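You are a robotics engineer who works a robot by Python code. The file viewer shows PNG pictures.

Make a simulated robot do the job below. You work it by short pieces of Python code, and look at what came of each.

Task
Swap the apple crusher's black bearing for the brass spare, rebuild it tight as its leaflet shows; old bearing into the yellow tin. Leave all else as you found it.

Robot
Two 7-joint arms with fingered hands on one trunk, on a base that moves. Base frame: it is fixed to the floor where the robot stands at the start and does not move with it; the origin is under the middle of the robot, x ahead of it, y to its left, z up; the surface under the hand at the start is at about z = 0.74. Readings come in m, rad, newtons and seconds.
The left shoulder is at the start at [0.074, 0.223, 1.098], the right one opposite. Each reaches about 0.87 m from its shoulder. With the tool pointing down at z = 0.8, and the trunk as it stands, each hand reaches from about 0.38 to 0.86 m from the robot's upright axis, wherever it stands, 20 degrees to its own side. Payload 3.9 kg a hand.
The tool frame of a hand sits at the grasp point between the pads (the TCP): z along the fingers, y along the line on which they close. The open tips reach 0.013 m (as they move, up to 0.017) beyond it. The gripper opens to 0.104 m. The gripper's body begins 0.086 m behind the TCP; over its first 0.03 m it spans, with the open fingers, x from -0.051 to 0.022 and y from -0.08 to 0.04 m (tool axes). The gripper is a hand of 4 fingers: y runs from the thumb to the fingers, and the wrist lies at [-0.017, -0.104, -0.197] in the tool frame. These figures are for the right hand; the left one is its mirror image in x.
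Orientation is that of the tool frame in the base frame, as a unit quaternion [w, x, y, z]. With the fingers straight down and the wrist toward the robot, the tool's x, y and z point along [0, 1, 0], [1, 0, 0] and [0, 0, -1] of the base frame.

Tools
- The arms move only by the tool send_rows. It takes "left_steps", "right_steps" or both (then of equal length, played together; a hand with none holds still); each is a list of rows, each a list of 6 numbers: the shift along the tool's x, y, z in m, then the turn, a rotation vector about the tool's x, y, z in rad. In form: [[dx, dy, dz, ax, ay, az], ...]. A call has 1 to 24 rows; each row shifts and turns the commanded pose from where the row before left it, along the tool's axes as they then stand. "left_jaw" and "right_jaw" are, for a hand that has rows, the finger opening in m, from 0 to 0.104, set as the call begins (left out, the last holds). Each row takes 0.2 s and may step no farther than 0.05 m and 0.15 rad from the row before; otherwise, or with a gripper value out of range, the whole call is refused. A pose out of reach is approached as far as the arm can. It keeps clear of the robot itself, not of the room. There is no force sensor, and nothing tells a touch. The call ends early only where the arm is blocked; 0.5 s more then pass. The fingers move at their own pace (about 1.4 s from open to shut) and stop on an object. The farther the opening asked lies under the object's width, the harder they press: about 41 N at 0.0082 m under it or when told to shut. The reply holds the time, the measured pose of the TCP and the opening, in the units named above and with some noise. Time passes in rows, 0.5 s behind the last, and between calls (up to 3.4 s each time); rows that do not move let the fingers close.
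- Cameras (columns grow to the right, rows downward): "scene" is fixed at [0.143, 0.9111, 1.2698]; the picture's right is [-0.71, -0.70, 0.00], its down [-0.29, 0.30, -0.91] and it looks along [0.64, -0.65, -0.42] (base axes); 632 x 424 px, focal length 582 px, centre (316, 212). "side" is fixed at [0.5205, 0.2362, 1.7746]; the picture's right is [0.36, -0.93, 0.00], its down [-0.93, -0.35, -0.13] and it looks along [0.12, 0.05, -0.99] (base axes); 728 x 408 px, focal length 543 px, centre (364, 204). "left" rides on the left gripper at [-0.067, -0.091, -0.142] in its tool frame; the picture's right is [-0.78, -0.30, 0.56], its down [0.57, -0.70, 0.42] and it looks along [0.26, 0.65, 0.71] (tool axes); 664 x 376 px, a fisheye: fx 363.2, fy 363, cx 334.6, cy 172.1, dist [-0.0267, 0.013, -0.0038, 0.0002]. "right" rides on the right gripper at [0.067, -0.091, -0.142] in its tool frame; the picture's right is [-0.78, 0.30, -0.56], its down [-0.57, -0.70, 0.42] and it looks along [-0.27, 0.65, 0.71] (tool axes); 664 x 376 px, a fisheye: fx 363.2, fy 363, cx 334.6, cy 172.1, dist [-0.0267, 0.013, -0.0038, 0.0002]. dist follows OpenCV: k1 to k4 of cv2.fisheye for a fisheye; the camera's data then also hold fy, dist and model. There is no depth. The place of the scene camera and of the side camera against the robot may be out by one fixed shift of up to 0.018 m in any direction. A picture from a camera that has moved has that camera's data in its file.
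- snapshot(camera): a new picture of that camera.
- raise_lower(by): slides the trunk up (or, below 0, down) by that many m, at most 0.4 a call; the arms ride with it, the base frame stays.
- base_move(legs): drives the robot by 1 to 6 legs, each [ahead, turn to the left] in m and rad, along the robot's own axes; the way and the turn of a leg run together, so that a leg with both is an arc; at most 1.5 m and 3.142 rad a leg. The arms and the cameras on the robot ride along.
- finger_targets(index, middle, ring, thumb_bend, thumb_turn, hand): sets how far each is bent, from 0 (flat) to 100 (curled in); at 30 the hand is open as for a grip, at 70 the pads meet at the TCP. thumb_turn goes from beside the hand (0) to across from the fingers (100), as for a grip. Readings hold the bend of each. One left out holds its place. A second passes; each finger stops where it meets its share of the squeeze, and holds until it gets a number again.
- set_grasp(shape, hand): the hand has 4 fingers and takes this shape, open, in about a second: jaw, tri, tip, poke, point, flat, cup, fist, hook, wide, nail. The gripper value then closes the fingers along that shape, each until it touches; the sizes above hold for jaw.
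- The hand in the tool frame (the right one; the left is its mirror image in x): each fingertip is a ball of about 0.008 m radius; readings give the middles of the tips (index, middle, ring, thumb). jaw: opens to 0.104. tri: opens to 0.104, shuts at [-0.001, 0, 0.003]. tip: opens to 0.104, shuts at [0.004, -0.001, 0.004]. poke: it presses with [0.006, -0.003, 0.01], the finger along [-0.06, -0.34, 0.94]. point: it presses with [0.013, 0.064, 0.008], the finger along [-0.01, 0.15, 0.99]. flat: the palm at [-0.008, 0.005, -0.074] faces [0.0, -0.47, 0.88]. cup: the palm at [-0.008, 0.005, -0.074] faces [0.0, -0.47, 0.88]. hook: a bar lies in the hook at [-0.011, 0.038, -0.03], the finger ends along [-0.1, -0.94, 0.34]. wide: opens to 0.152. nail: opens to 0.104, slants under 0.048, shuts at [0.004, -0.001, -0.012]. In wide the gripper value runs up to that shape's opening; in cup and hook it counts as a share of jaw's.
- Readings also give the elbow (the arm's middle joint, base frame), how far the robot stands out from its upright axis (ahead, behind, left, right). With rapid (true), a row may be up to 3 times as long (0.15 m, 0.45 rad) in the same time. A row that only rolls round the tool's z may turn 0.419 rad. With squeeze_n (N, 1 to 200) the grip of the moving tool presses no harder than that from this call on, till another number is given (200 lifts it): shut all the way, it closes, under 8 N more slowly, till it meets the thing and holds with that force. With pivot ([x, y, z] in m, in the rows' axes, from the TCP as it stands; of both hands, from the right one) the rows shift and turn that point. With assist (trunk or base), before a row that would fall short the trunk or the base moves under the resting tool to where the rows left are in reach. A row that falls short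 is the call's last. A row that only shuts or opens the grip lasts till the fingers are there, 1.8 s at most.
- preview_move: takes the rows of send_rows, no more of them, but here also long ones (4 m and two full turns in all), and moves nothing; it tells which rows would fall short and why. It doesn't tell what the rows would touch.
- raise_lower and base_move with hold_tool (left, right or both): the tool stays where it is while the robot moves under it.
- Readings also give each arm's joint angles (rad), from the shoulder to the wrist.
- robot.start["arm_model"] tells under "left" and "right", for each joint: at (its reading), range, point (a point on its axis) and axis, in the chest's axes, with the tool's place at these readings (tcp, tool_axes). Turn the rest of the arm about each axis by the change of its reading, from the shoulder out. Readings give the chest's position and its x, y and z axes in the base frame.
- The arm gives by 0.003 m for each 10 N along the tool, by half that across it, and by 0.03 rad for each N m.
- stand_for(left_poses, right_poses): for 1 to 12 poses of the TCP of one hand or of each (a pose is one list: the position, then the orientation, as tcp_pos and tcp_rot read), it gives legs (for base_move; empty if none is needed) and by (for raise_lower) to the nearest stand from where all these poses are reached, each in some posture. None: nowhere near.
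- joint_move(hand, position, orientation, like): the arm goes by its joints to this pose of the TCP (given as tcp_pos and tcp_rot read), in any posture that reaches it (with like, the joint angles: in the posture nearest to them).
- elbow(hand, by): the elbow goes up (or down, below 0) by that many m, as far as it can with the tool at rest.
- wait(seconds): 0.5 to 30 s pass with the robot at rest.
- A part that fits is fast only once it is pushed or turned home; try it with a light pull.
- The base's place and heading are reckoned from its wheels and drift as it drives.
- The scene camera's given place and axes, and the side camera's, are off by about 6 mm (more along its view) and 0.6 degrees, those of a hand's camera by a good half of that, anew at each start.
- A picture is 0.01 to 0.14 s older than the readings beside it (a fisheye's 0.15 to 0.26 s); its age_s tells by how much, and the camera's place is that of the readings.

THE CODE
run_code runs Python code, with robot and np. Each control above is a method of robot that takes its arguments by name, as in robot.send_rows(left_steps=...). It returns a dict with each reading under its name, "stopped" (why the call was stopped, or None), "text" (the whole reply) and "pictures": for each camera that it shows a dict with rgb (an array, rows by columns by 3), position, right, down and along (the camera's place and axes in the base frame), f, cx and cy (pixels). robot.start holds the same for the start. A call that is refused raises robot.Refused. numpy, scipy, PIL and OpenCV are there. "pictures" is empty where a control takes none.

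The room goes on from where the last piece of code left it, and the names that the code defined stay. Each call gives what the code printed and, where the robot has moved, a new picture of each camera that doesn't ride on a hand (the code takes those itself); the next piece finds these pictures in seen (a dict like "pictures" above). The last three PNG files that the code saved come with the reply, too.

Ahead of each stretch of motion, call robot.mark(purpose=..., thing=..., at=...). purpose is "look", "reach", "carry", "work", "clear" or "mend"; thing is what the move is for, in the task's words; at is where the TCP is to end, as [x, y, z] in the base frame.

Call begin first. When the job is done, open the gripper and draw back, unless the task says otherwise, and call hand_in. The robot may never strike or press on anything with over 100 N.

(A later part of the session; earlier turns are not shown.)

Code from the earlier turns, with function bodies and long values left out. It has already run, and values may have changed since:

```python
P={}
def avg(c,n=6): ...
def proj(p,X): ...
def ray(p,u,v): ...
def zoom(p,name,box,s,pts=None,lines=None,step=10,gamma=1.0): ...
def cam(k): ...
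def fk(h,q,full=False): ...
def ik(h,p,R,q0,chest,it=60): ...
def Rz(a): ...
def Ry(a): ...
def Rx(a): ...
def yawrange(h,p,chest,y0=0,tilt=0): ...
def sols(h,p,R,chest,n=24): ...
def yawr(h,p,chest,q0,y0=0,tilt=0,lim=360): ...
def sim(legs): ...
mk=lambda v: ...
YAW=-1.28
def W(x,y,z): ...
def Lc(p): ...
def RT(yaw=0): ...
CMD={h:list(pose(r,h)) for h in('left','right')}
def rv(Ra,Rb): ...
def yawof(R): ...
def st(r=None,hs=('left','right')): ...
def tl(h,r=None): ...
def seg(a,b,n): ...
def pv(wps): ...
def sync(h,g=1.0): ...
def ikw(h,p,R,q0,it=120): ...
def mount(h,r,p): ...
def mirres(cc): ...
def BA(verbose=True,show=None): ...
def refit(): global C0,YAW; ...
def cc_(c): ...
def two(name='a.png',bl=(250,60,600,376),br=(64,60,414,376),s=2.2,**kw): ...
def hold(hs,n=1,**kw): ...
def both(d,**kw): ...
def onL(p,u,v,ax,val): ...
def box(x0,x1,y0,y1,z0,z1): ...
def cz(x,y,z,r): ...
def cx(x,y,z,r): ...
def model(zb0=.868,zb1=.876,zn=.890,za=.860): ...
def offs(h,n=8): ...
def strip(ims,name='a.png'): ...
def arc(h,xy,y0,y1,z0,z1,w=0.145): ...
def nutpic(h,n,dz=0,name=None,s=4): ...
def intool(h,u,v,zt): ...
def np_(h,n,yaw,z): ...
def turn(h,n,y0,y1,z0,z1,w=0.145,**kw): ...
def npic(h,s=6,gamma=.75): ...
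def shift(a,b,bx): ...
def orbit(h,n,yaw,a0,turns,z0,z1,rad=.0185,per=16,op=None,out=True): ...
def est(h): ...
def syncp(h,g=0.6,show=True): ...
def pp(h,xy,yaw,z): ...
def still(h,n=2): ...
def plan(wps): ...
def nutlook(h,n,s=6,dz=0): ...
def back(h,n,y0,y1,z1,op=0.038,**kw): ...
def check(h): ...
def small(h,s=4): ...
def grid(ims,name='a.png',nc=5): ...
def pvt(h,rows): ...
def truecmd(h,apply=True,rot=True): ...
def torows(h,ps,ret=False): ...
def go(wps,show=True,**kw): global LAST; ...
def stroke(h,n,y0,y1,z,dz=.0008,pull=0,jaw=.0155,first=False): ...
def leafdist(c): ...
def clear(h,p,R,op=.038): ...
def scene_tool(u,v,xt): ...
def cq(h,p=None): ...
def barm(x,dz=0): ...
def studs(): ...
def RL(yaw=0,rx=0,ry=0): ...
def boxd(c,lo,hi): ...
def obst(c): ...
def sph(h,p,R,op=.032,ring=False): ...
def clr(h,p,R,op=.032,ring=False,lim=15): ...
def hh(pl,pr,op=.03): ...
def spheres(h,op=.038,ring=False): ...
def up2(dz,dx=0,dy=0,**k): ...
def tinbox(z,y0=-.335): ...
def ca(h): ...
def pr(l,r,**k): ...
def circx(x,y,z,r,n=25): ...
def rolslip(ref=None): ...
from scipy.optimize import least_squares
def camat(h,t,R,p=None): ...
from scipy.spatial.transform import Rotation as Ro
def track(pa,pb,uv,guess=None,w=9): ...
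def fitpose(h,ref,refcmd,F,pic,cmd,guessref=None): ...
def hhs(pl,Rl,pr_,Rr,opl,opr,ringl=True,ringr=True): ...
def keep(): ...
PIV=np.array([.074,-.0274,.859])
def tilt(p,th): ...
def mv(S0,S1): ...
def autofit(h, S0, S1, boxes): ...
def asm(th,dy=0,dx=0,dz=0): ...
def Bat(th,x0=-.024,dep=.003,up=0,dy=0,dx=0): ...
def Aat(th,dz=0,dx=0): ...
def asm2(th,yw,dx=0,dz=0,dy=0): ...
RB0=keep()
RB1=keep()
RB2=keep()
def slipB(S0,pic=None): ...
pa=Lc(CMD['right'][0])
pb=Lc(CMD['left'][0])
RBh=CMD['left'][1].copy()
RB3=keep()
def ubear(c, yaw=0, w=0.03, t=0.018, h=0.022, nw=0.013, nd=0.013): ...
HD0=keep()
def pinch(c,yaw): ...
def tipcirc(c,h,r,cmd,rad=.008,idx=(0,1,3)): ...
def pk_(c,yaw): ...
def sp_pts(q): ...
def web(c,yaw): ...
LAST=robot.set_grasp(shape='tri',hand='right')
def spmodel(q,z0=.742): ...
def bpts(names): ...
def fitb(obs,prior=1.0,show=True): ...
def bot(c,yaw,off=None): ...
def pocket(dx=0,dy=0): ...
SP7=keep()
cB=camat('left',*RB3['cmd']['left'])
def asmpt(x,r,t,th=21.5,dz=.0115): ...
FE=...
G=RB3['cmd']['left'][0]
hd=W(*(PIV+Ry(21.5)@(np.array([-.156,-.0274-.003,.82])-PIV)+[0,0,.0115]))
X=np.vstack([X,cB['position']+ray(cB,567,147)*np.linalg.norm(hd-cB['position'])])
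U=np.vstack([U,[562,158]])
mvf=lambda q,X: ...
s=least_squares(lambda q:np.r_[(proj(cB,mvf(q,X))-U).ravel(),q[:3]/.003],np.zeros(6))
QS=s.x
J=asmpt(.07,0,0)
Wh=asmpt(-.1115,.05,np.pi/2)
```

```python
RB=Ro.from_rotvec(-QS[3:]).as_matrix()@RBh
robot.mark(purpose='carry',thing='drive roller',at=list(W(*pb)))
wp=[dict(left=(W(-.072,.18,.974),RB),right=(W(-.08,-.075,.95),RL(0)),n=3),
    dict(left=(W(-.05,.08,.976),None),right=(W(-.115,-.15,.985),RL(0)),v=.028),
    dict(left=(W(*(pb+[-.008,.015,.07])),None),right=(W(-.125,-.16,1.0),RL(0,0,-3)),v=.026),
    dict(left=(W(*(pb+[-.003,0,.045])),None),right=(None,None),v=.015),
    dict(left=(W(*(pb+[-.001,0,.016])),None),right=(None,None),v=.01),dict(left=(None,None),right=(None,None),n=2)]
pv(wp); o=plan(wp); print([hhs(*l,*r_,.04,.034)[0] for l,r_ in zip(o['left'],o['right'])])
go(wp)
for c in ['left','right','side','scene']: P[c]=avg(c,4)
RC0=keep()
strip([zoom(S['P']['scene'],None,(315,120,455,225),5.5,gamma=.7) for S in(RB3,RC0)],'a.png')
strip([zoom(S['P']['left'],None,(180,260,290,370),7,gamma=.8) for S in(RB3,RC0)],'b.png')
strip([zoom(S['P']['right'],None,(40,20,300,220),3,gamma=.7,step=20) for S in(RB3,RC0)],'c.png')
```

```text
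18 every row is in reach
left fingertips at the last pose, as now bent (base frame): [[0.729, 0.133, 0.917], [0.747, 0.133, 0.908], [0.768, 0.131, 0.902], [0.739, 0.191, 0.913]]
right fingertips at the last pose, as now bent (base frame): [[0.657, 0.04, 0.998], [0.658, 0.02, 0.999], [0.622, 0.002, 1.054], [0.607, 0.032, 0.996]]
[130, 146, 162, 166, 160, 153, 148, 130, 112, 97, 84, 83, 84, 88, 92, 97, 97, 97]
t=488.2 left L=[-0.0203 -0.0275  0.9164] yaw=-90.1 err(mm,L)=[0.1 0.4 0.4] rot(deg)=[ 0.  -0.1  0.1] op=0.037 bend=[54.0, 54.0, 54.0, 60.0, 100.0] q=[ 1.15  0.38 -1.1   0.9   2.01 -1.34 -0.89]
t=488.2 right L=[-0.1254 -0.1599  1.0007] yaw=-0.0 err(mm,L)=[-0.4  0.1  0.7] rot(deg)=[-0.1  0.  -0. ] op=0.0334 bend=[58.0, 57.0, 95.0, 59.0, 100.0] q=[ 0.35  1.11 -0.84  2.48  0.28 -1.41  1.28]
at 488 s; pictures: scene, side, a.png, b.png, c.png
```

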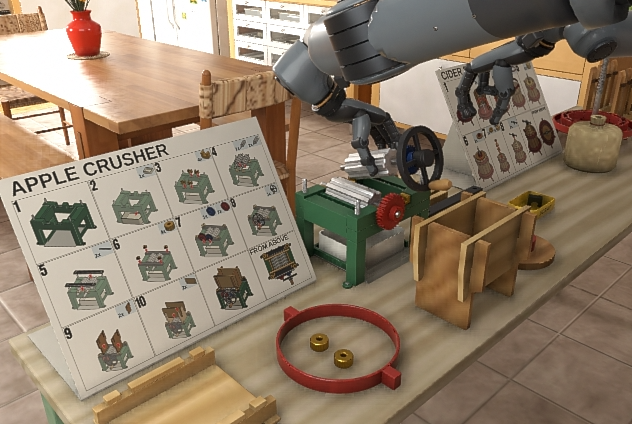

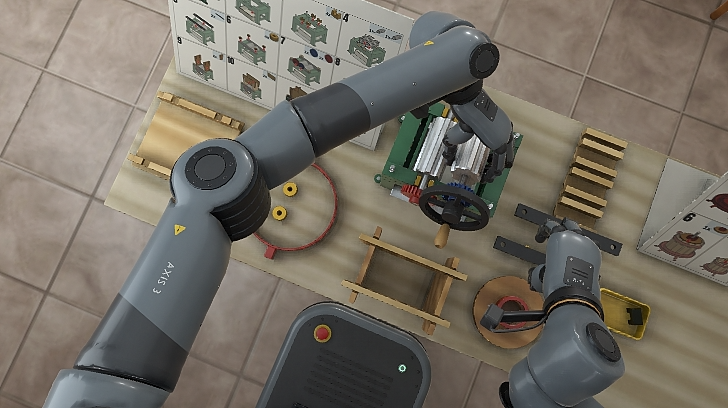

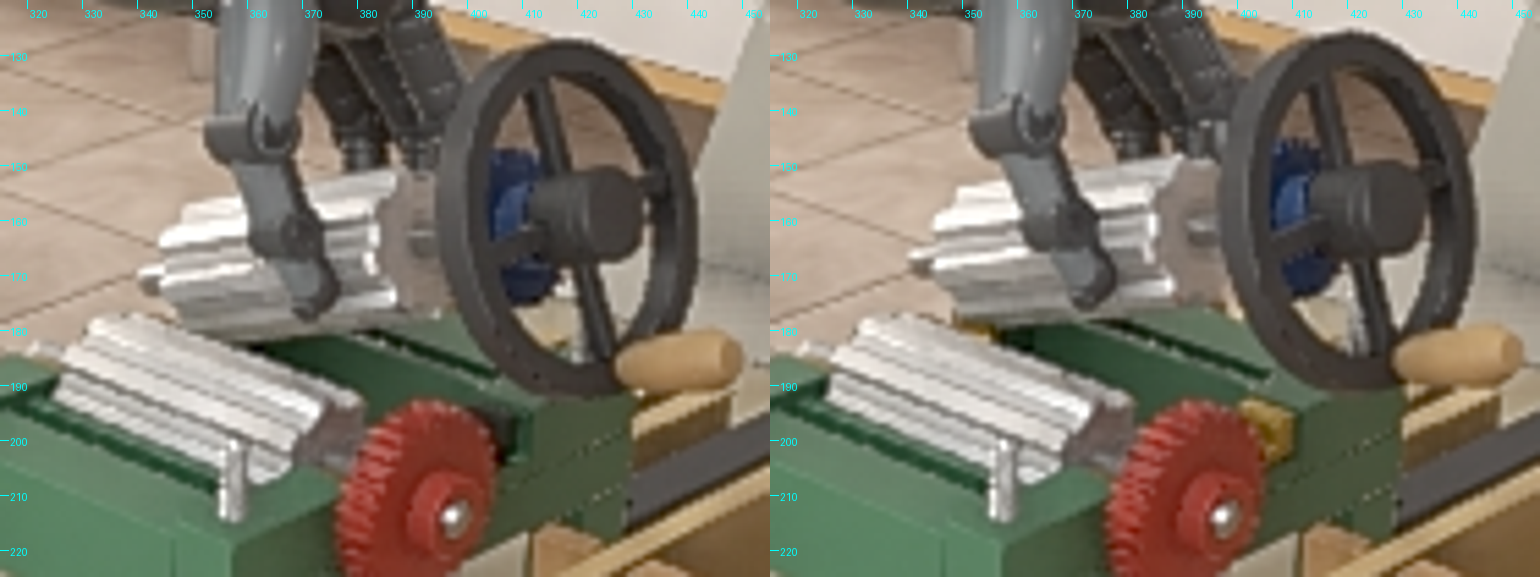

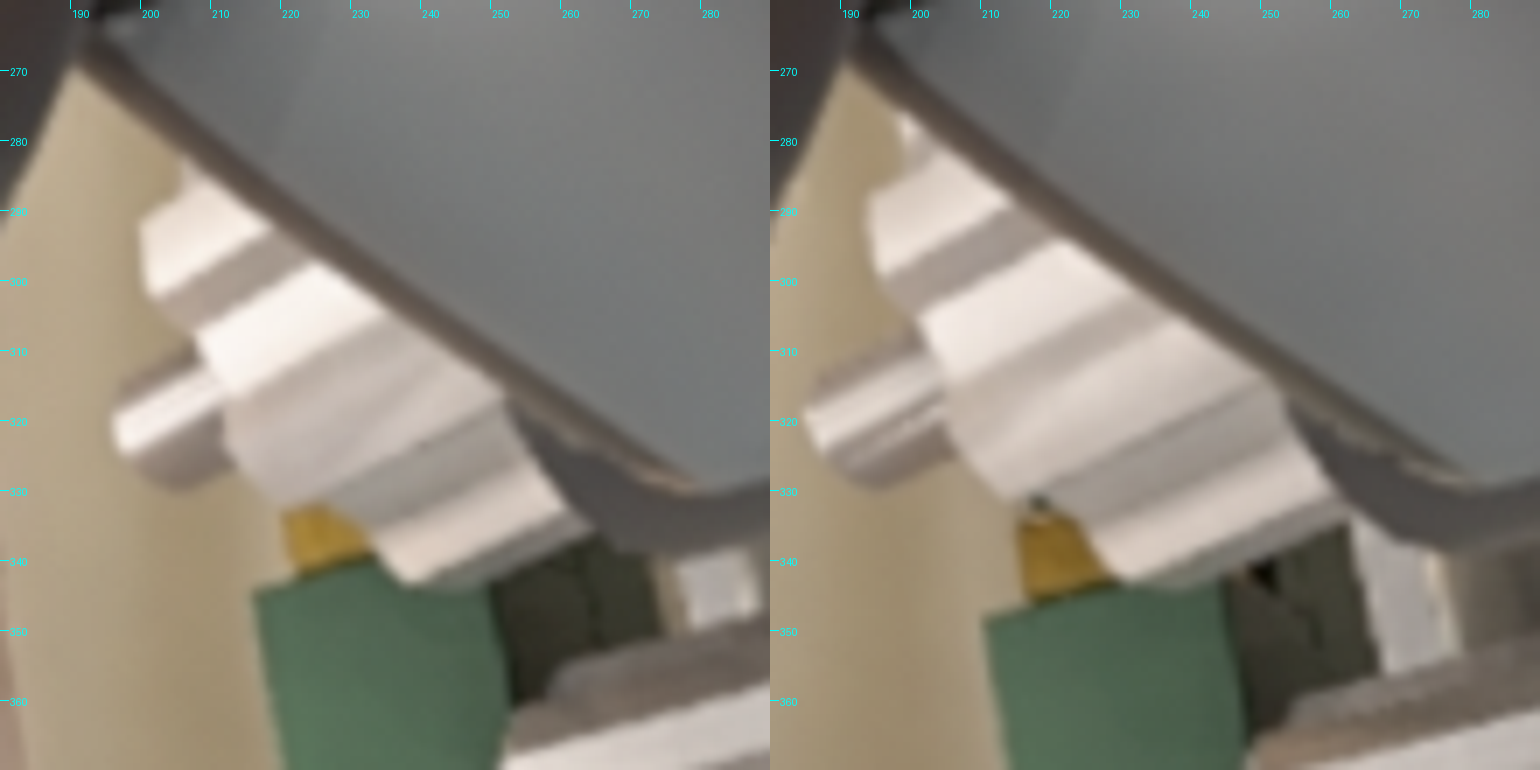

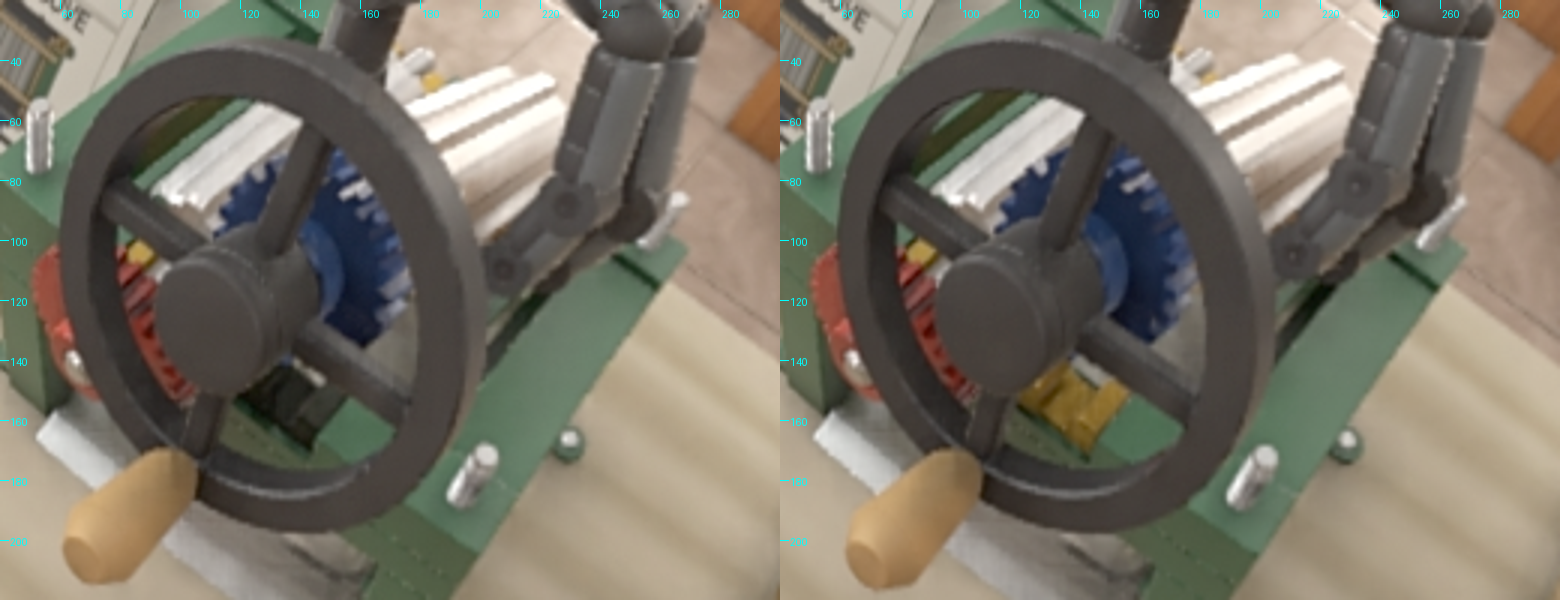

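```python
RB=Rz(YAW)@Ry(1.2)@Rz(-YAW)@RB
pA=pa+np.array([0,0,-.002])
wp=[dict(left=(W(*(pb+[-.0005,0,.008])),RB),right=(W(-.115,-.11,1.02),RL(0,0,0)),n=3),dict(left=(W(*(pb+[-.0003,0,.0005])),None),right=(W(*(pA+[.001,-.005,.04])),RL(0,0,5)),n=4),dict(left=(None,None),right=(W(*(pA+[.001,0,.032])),RL(0,0,6)),n=1),dict(left=(None,None),right=(None,None),n=1)]
o=plan(wp); print([hhs(*l,*r_,.04,.034)[0] for l,r_ in zip(o['left'],o['right'])])
go(wp)
for c in ['left','right','side','scene']: P[c]=avg(c,4)
RC1=keep()
strip([zoom(S['P']['scene'],None,(315,110,455,225),5.5,gamma=.7) for S in(RB2,RC1)],'a.png')
strip([zoom(S['P']['left'],None,(180,260,290,370),7,gamma=.8) for S in(RB2,RC1)],'b.png')
cr=cq('right'); zoom(cr,'c.png',(140,140,440,376),3.5,gamma=.6,lines=asm2(21.5,-.15,dx=-.0005),step=20)
```

```text
[90, 84, 80, 67, 54, 44, 35, 30, 30]
t=490.5 left L=[-0.0189 -0.0277  0.8993] yaw=-90.1 err(mm,L)=[ 0.9  0.2 -1.2] rot(deg)=[-0.1  0.1 -0. ] op=0.0372 bend=[54.0, 54.0, 53.0, 60.0, 100.0] q=[ 1.15  0.31 -1.08  0.75  2.   -1.37 -0.95]
t=490.5 right L=[-0.0803 -0.0309  1.0023] yaw=-0.1 err(mm,L)=[ 0.4  1.1 -0.4] rot(deg)=[-0.1 -0.  -0.1] op=0.0334 bend=[58.0, 57.0, 95.0, 59.0, 100.0] q=[ 0.74  0.63 -1.    2.12  0.46 -1.68  1.3 ]
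at 490 s; pictures: scene, side, a.png, b.png, c.png
```

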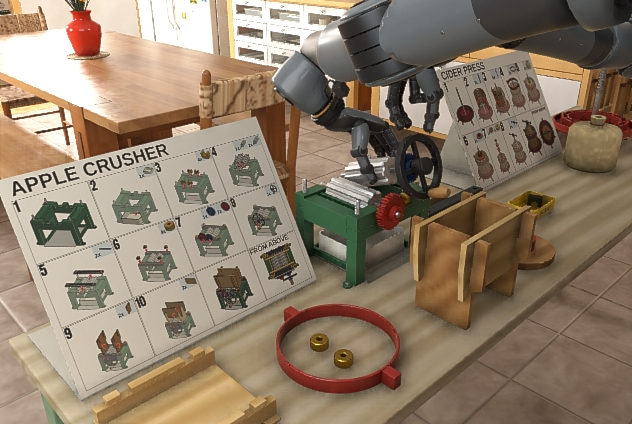

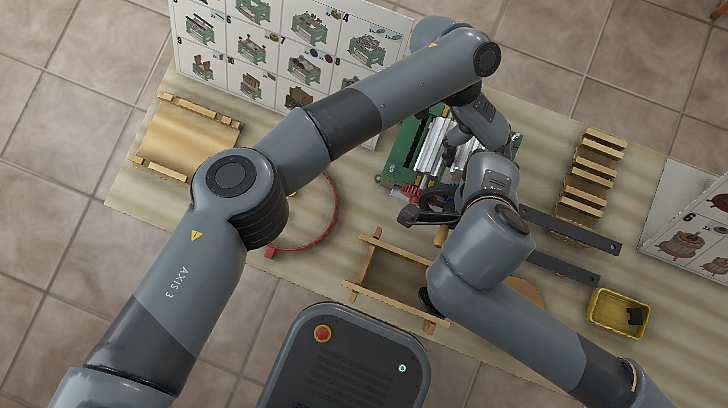

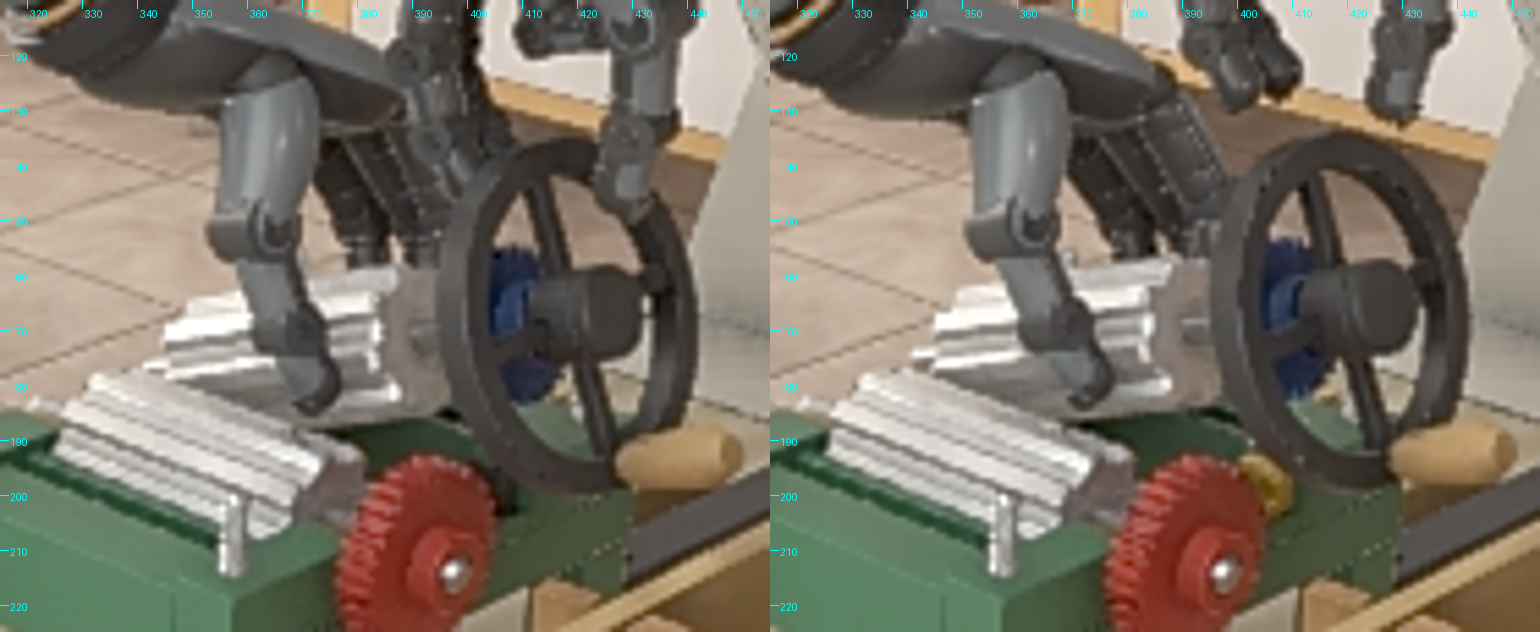

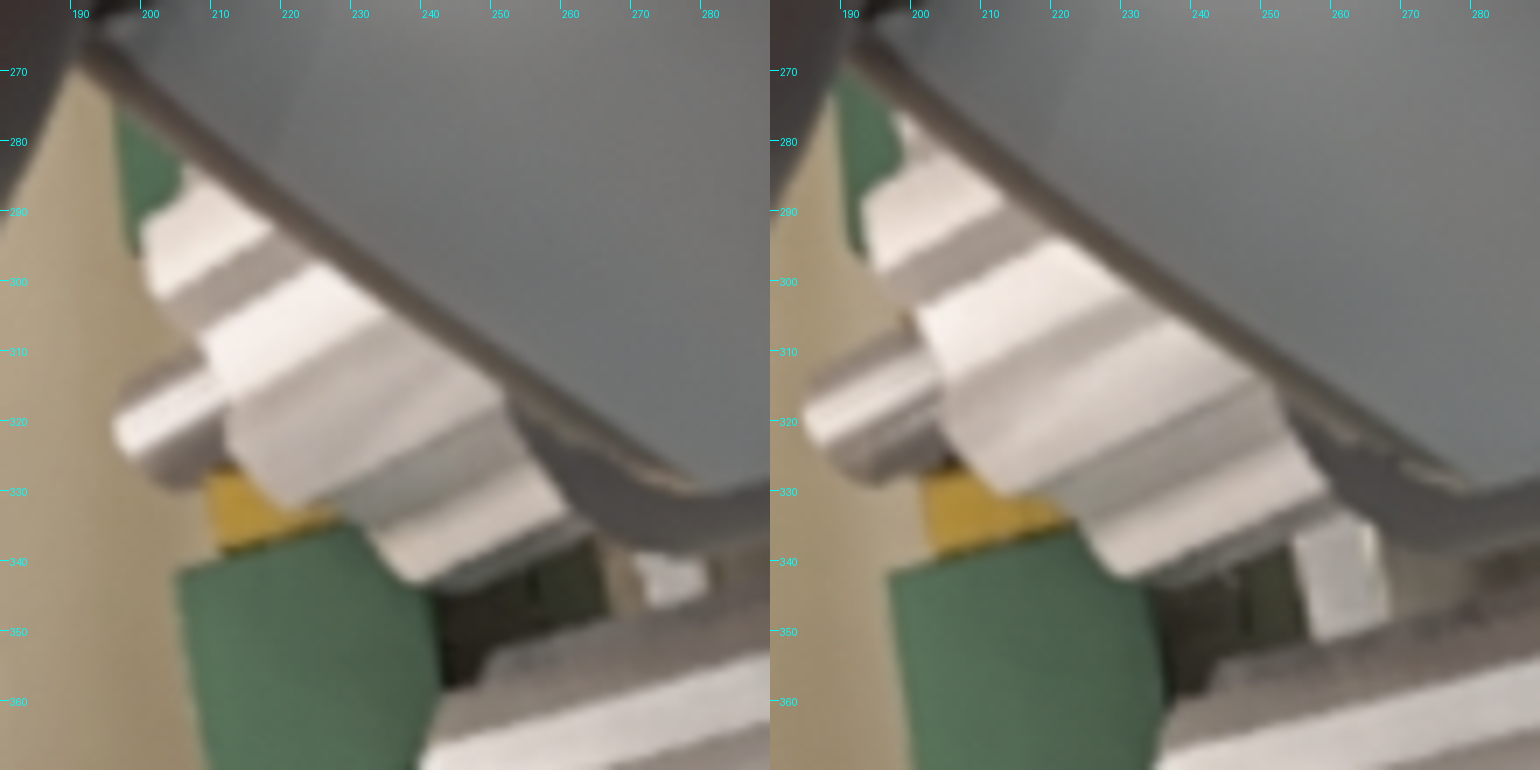

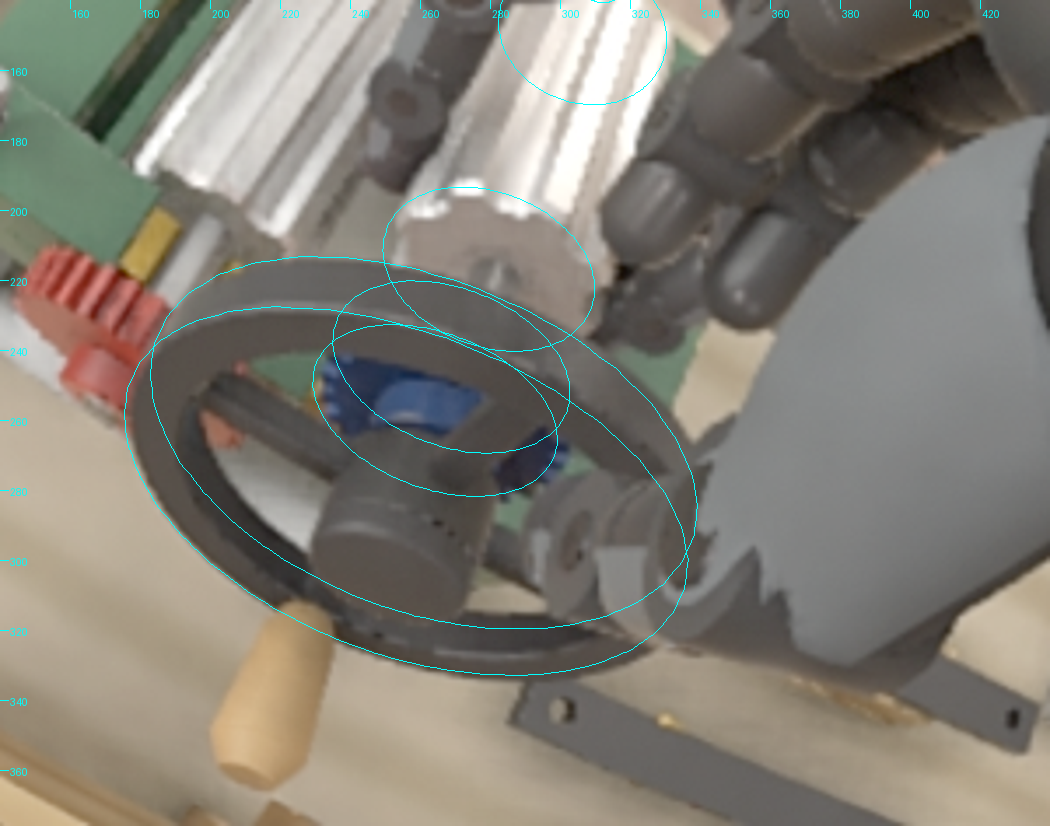

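```python
robot.mark(purpose='reach',thing='handwheel of the drive roller',at=list(W(*pA)))
pA=pa+np.array([-.0005,-.001,-.002])
go([dict(left=(W(*(pb+[-.0003,0,-.0015])),None),right=(W(*(pA+[.0005,0,.015])),RL(0,0,6.5)),n=2),dict(left=(None,None),right=(W(*pA),RL(0,0,6.5)),n=3)])
hold(['right'],1,right_jaw=0.0,squeeze_n=25); st(hs=['left'])
for c in ['left','right','side','scene']: P[c]=avg(c,4)
RC2=keep(); print(LAST['right_fingertips'])
strip([zoom(S['P']['scene'],None,(315,110,455,225),5.5,gamma=.7) for S in(RB1,RC2)],'a.png')
strip([zoom(S['P']['left'],None,(180,260,290,370),7,gamma=.8) for S in(RB2,RC2)],'b.png')
strip([zoom(S['P']['right'],None,(180,170,400,376),3.5,gamma=.6,step=20) for S in(RB0,RC2)],'c.png')
```

```text
t=492.1 left L=[-0.0196 -0.028   0.8986] yaw=-90.1 err(mm,L)=[ 0.2 -0.1  0.1] rot(deg)=[-0.1  0.1 -0. ] op=0.0372 bend=[54.0, 54.0, 53.0, 60.0, 100.0] q=[ 1.16  0.31 -1.11  0.74  2.03 -1.36 -0.96]
t=492.1 right L=[-0.0822 -0.0317  0.9705] yaw=-0.1 err(mm,L)=[ 0.1  1.2 -0.2] rot(deg)=[ 0.   0.2 -0.1] op=0.0334 bend=[58.0, 57.0, 95.0, 59.0, 100.0] q=[ 0.72  0.64 -1.05  2.09  0.43 -1.62  1.31]
t=493.8 right L=[-0.082  -0.0318  0.9706] yaw=-0.2 err(mm,L)=[ 0.3  1.1 -0.1] rot(deg)=[ 0.   0.2 -0.2] op=0.0063 bend=[66.0, 66.0, 95.0, 68.0, 100.0] q=[ 0.72  0.64 -1.05  2.09  0.43 -1.62  1.31]
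t=493.8 left L=[-0.0195 -0.028   0.8986] yaw=-90.1 err(mm,L)=[ 0.3 -0.1  0.1] rot(deg)=[-0.1  0.1 -0. ] op=0.0372 bend=[54.0, 54.0, 53.0, 60.0, 100.0] q=[ 1.16  0.31 -1.11  0.74  2.03 -1.36 -0.96]
[[0.0082, 0.0114, 0.0051], [-0.0117, 0.0134, 0.0037], [-0.0299, -0.0067, -0.0541], [0.0003, -0.0133, 0.0027]]
at 494 s; pictures: scene, side, a.png, b.png, c.png
```

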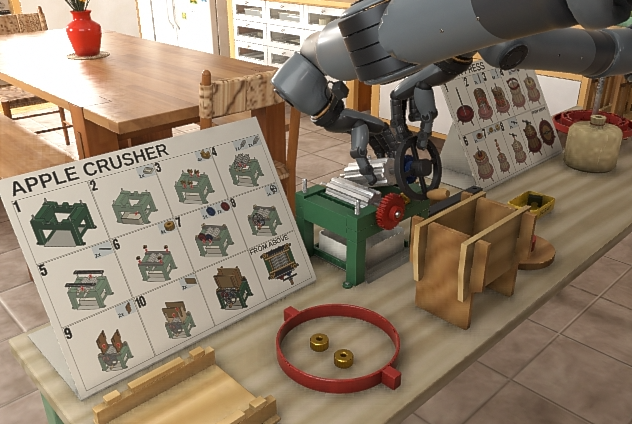

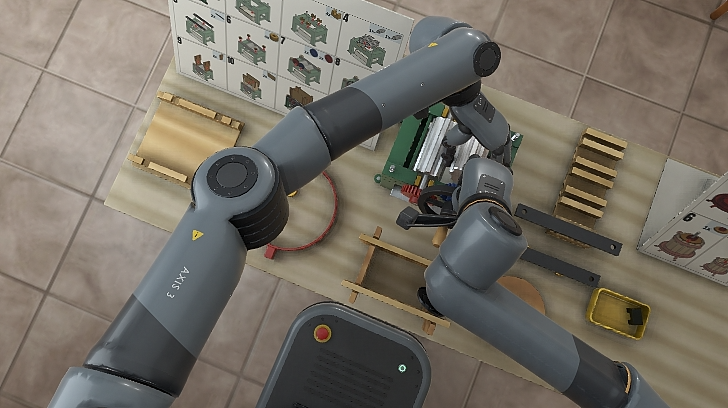

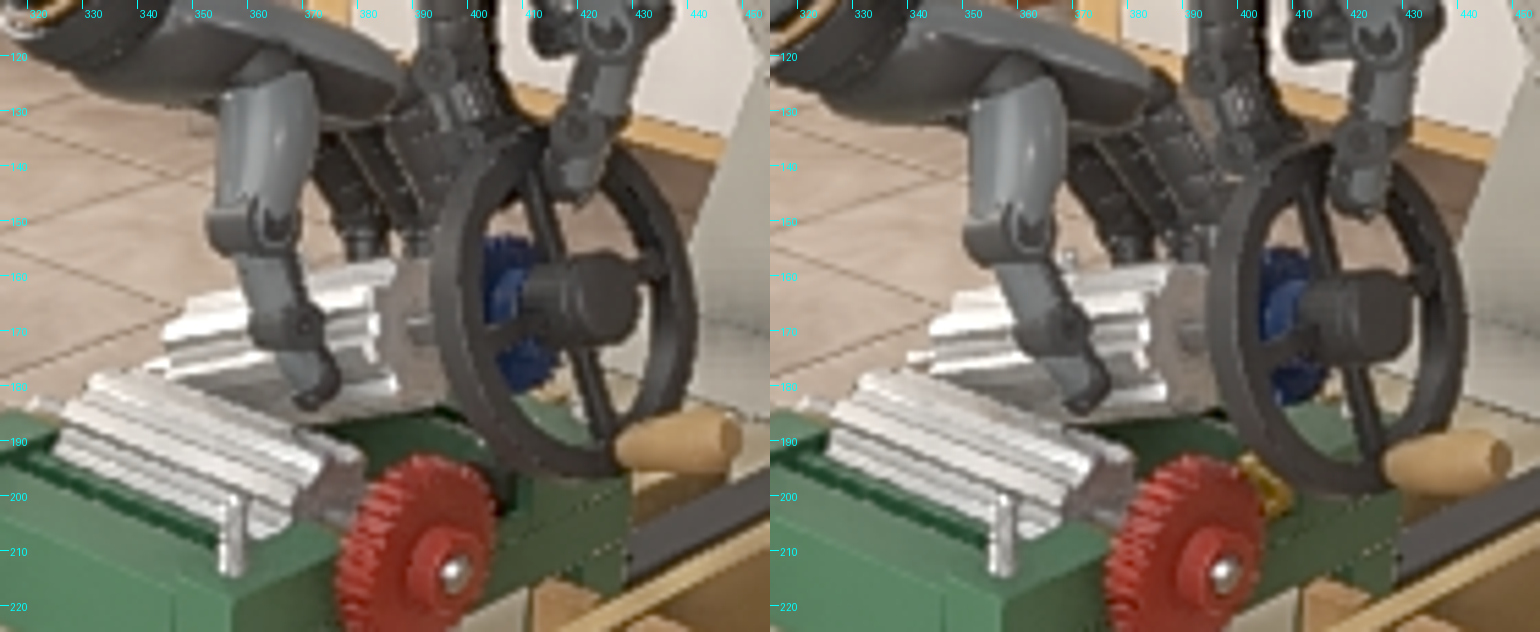

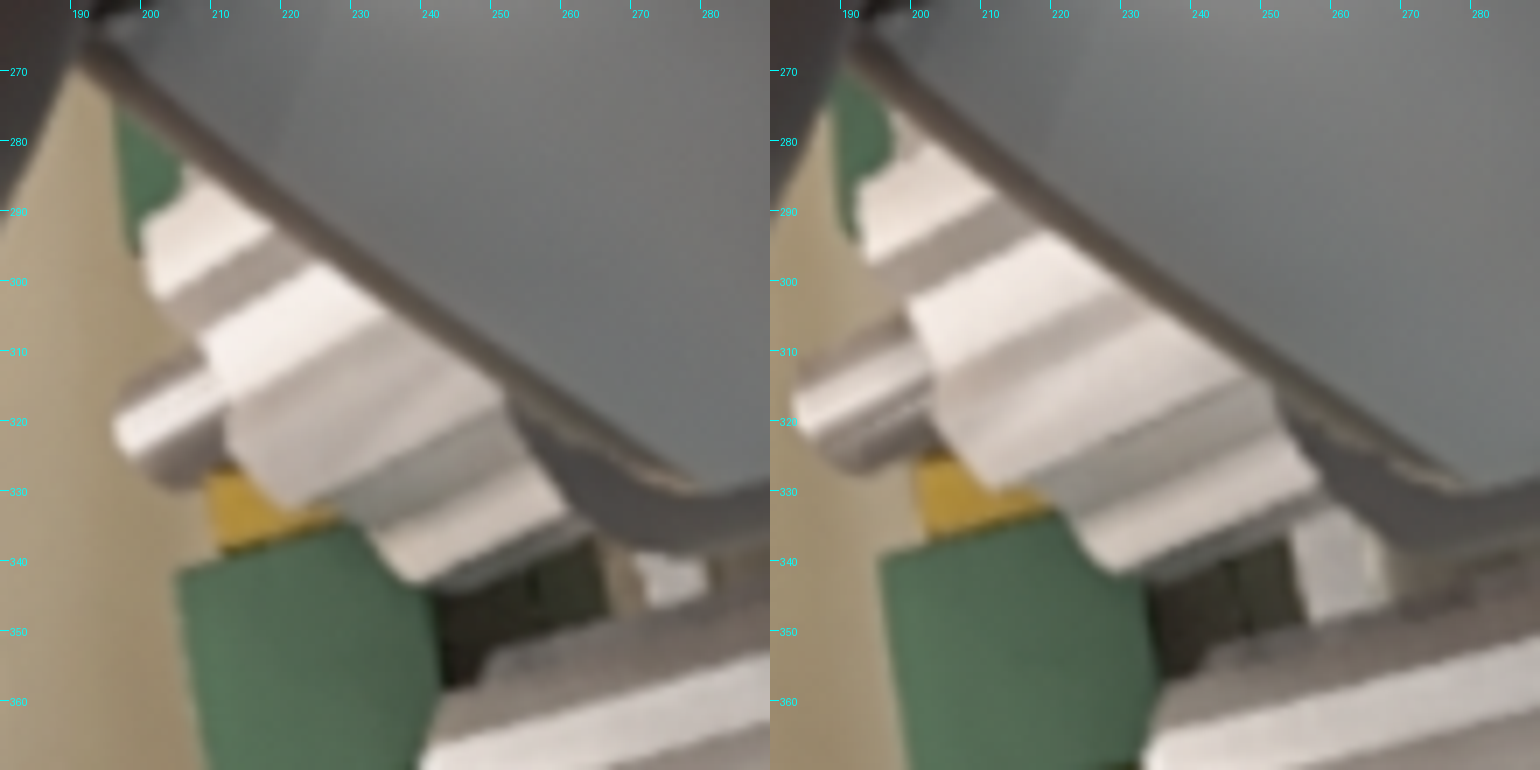

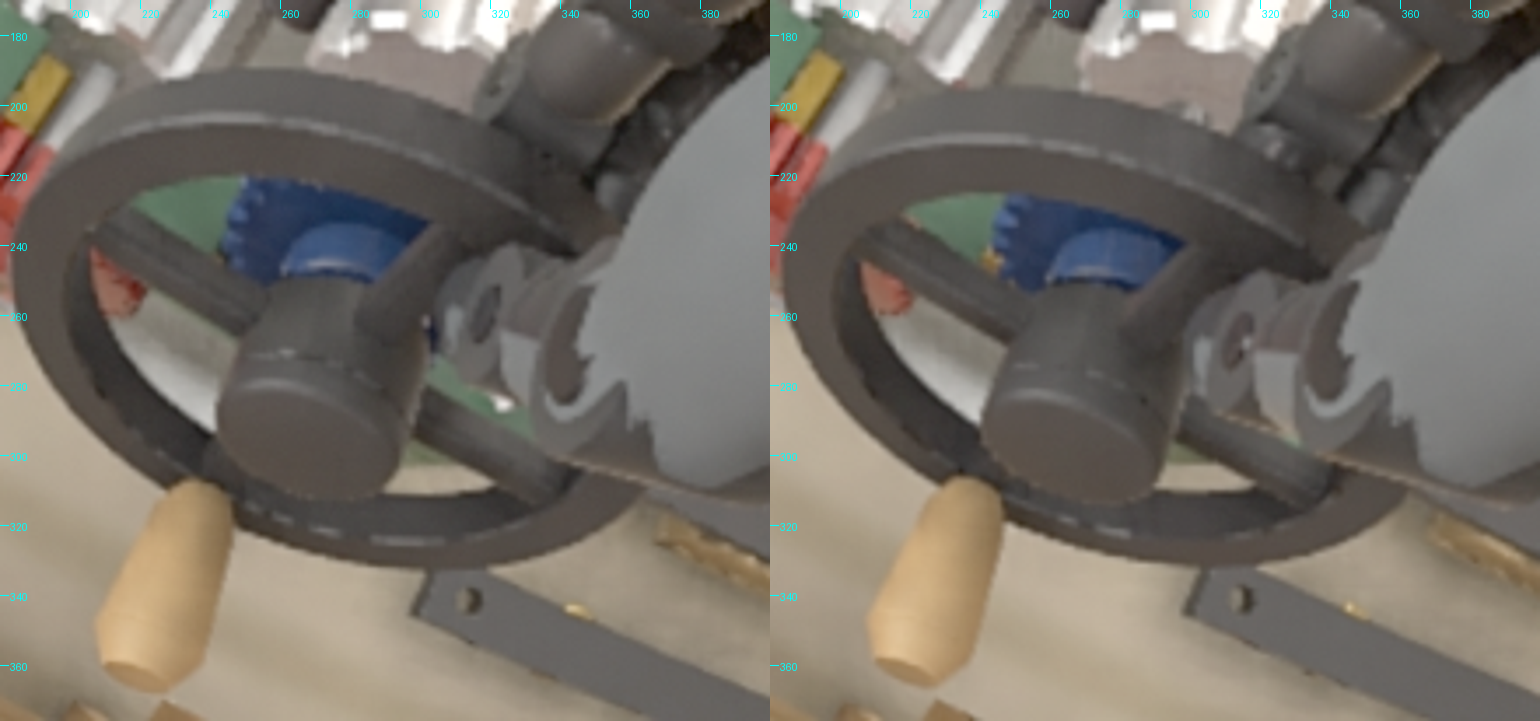

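```python
hold(['right'],1,show=True); print(LAST['right_fingertips'])
robot.mark(purpose='clear',thing='drive roller',at=list(W(.03,.04,.99)))
hold(['left'],1,left_jaw=.058,show=False)
pl=Lc(CMD['left'][0]); ax=Ry(25)@np.array([0,0,1.])
wp=[dict(left=(W(*(pl+.04*ax+[0,-.0005,0])),RL(-90,0,25)),v=.014),dict(left=(W(*(pl+.075*ax+[0,.008,0])),RL(-88,0,20)),v=.025),dict(left=(W(.025,.045,1.0),RL(-85,0,8)),v=.03),still('left',1)]
o=plan(wp); print([hhs(*l,*CMD['right'],.06,.007)[0] for l in o['left']])
go(wp); st(hs=['right'])
for c in ['left','right','side','scene']: P[c]=avg(c,4)
RC3=keep(); cl=cq('left'); print(LAST['right_fingertips'])
L=asm2(21,-.15,dx=-.0005)
zoom(cl,'a.png',(300,30,580,320),3.6,gamma=.6,lines=L,step=20)
zoom(dict(cam('scene5'),rgb=P['scene']['rgb']),'b.png',(325,120,455,225),7,gamma=.6,lines=L)
```

```text
t=494.5 right L=[-0.0822 -0.0317  0.9704] yaw=-0.0 err(mm,L)=[ 0.1  1.2 -0.3] rot(deg)=[-0.1  0.3 -0. ] op=0.0061 bend=[69.0, 68.0, 99.0, 69.0, 100.0] q=[ 0.72  0.64 -1.05  2.09  0.43 -1.61  1.31]
[[0.0086, 0.011, 0.0029], [-0.0113, 0.0107, 0.0038], [-0.0302, -0.007, -0.0606], [-0.0005, -0.0075, 0.0013]]
[24, 25, 25, 27, 28, 29, 32, 41, 41]
t=498.3 left L=[0.0233 0.0454 1.0004] yaw=-84.8 err(mm,L)=[-1.7  0.3  0.4] rot(deg)=[-0.1  0.   0.3] op=0.0586 bend=[47.0, 48.0, 47.0, 48.0, 99.0] q=[ 1.19  0.8  -1.13  1.4   1.93 -1.13 -0.74]
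t=498.3 right L=[-0.0827 -0.0324  0.9697] yaw=-0.0 err(mm,L)=[-0.4  0.5 -1. ] rot(deg)=[-0.1  0.1 -0. ] op=0.0058 bend=[69.0, 68.0, 100.0, 69.0, 100.0] q=[ 0.71  0.64 -1.06  2.09  0.42 -1.61  1.32]
[[0.0086, 0.011, 0.0029], [-0.0113, 0.0107, 0.0038], [-0.0292, -0.0048, -0.0638], [-0.0006, -0.007, 0.0021]]
at 498 s; pictures: scene, side, a.png, b.png
```

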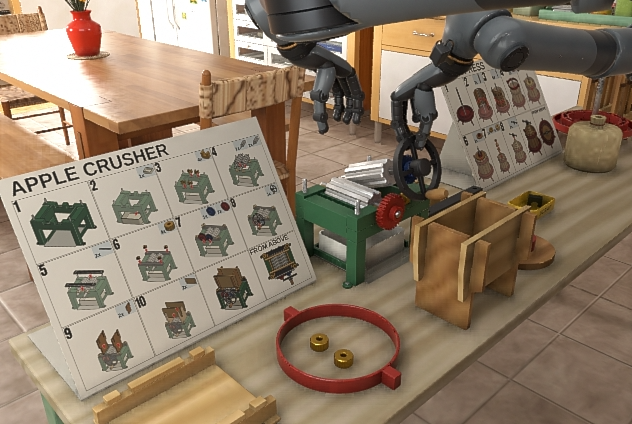

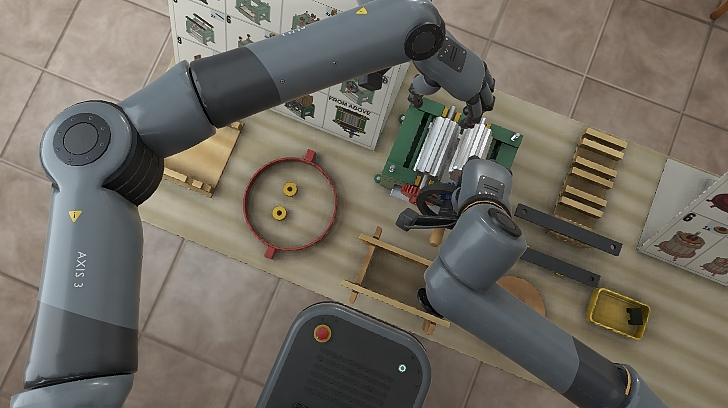

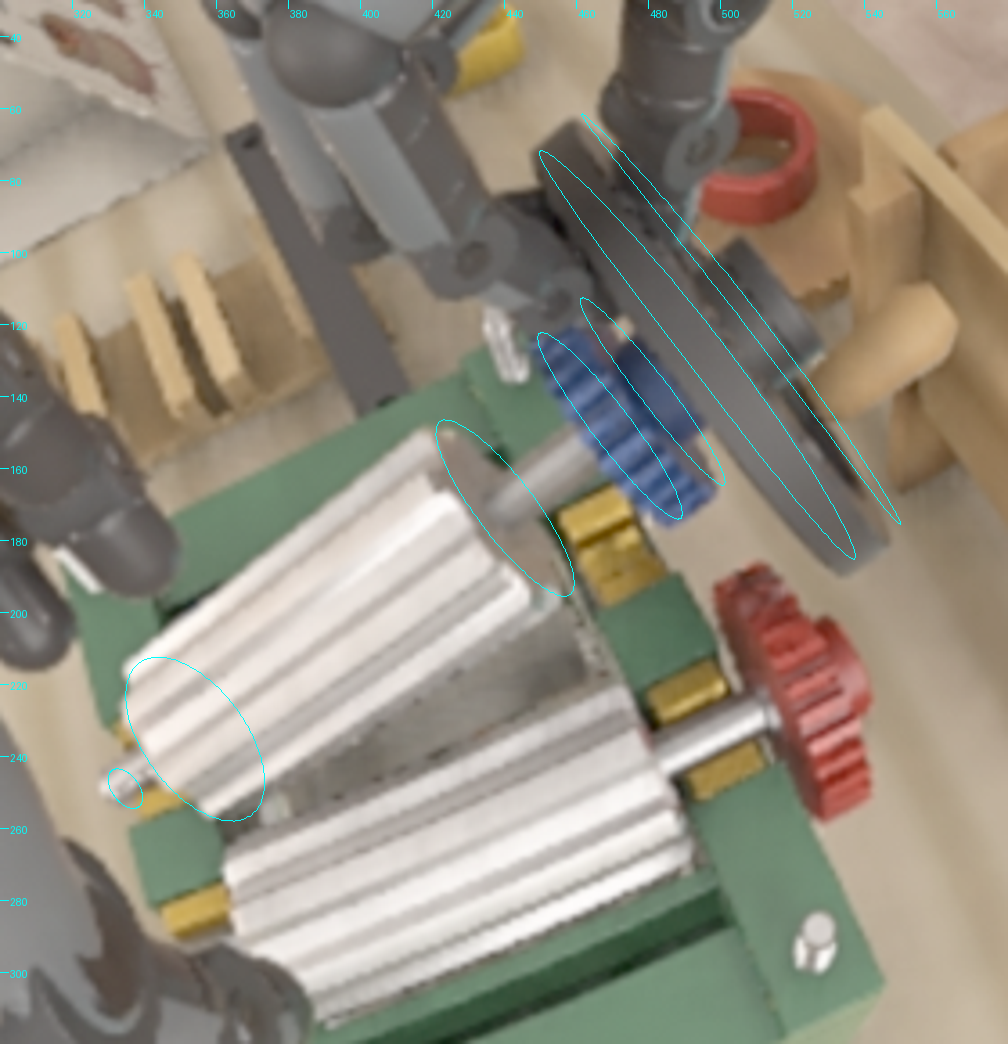

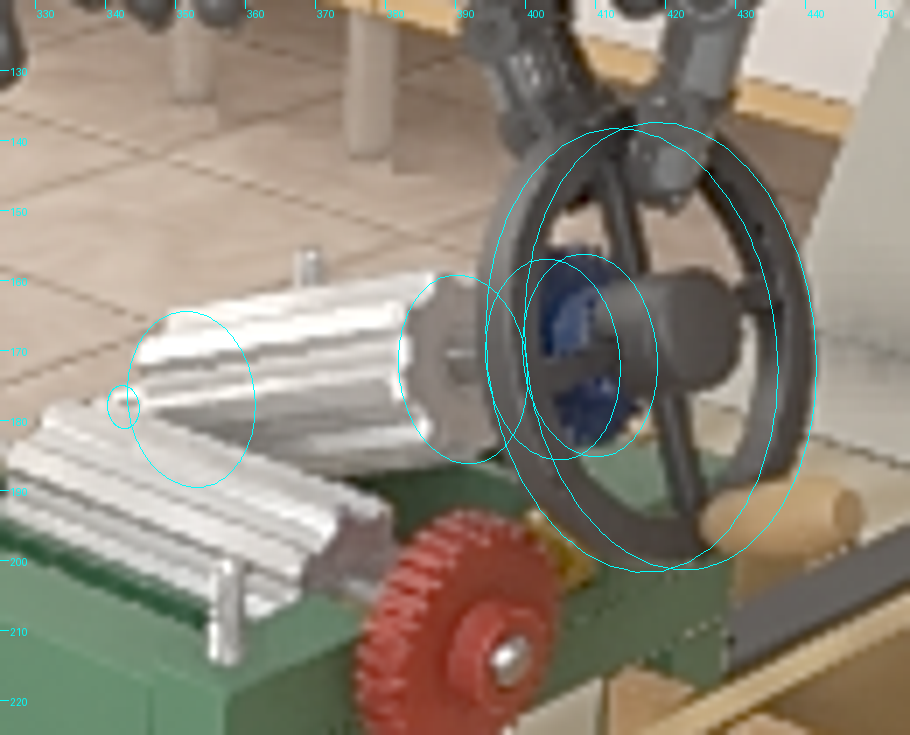

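```python
pA1=Lc(CMD['right'][0]); 
def Adn(th,dx=0,dy=0,dz=0): return (W(*(tilt(pA1,th-21.3)+[dx,dy,dz])),RL(0,0,6.5+th-21.3))
print(Lc(Adn(0,-.0015,-.001)[0]))
robot.mark(purpose='carry',thing='drive roller',at=list(Adn(0,-.0015,-.001)[0]))
go([dict(right=Adn(16,-.001,-.0005),n=3),dict(right=Adn(11,-.0015,-.001),n=3),dict(right=Adn(6,-.0015,-.001),n=4),still('right',1)])
for c in ['left','right','side','scene']: P[c]=avg(c,4)
RC4=keep(); cl=cq('left')
L=asm2(6,0)
zoom(cl,'a.png',(400,80,570,260),5.5,gamma=.6,lines=L,step=10)
zoom(dict(cam('scene5'),rgb=P['scene']['rgb']),'b.png',(335,150,455,240),8,gamma=.6,lines=L)
```

```text
[-0.1137 -0.0339  0.9063]
t=500.7 right L=[-0.1068 -0.033   0.9254] yaw=0.0 err(mm,L)=[ 0.9  0.9 -0.1] rot(deg)=[-0.2 -0.1 -0. ] op=0.0061 bend=[69.0, 68.0, 100.0, 69.0, 100.0] q=[ 0.56  0.7  -1.27  2.12 -0.08 -1.46  1.49]
at 501 s; pictures: scene, side, a.png, b.png
```

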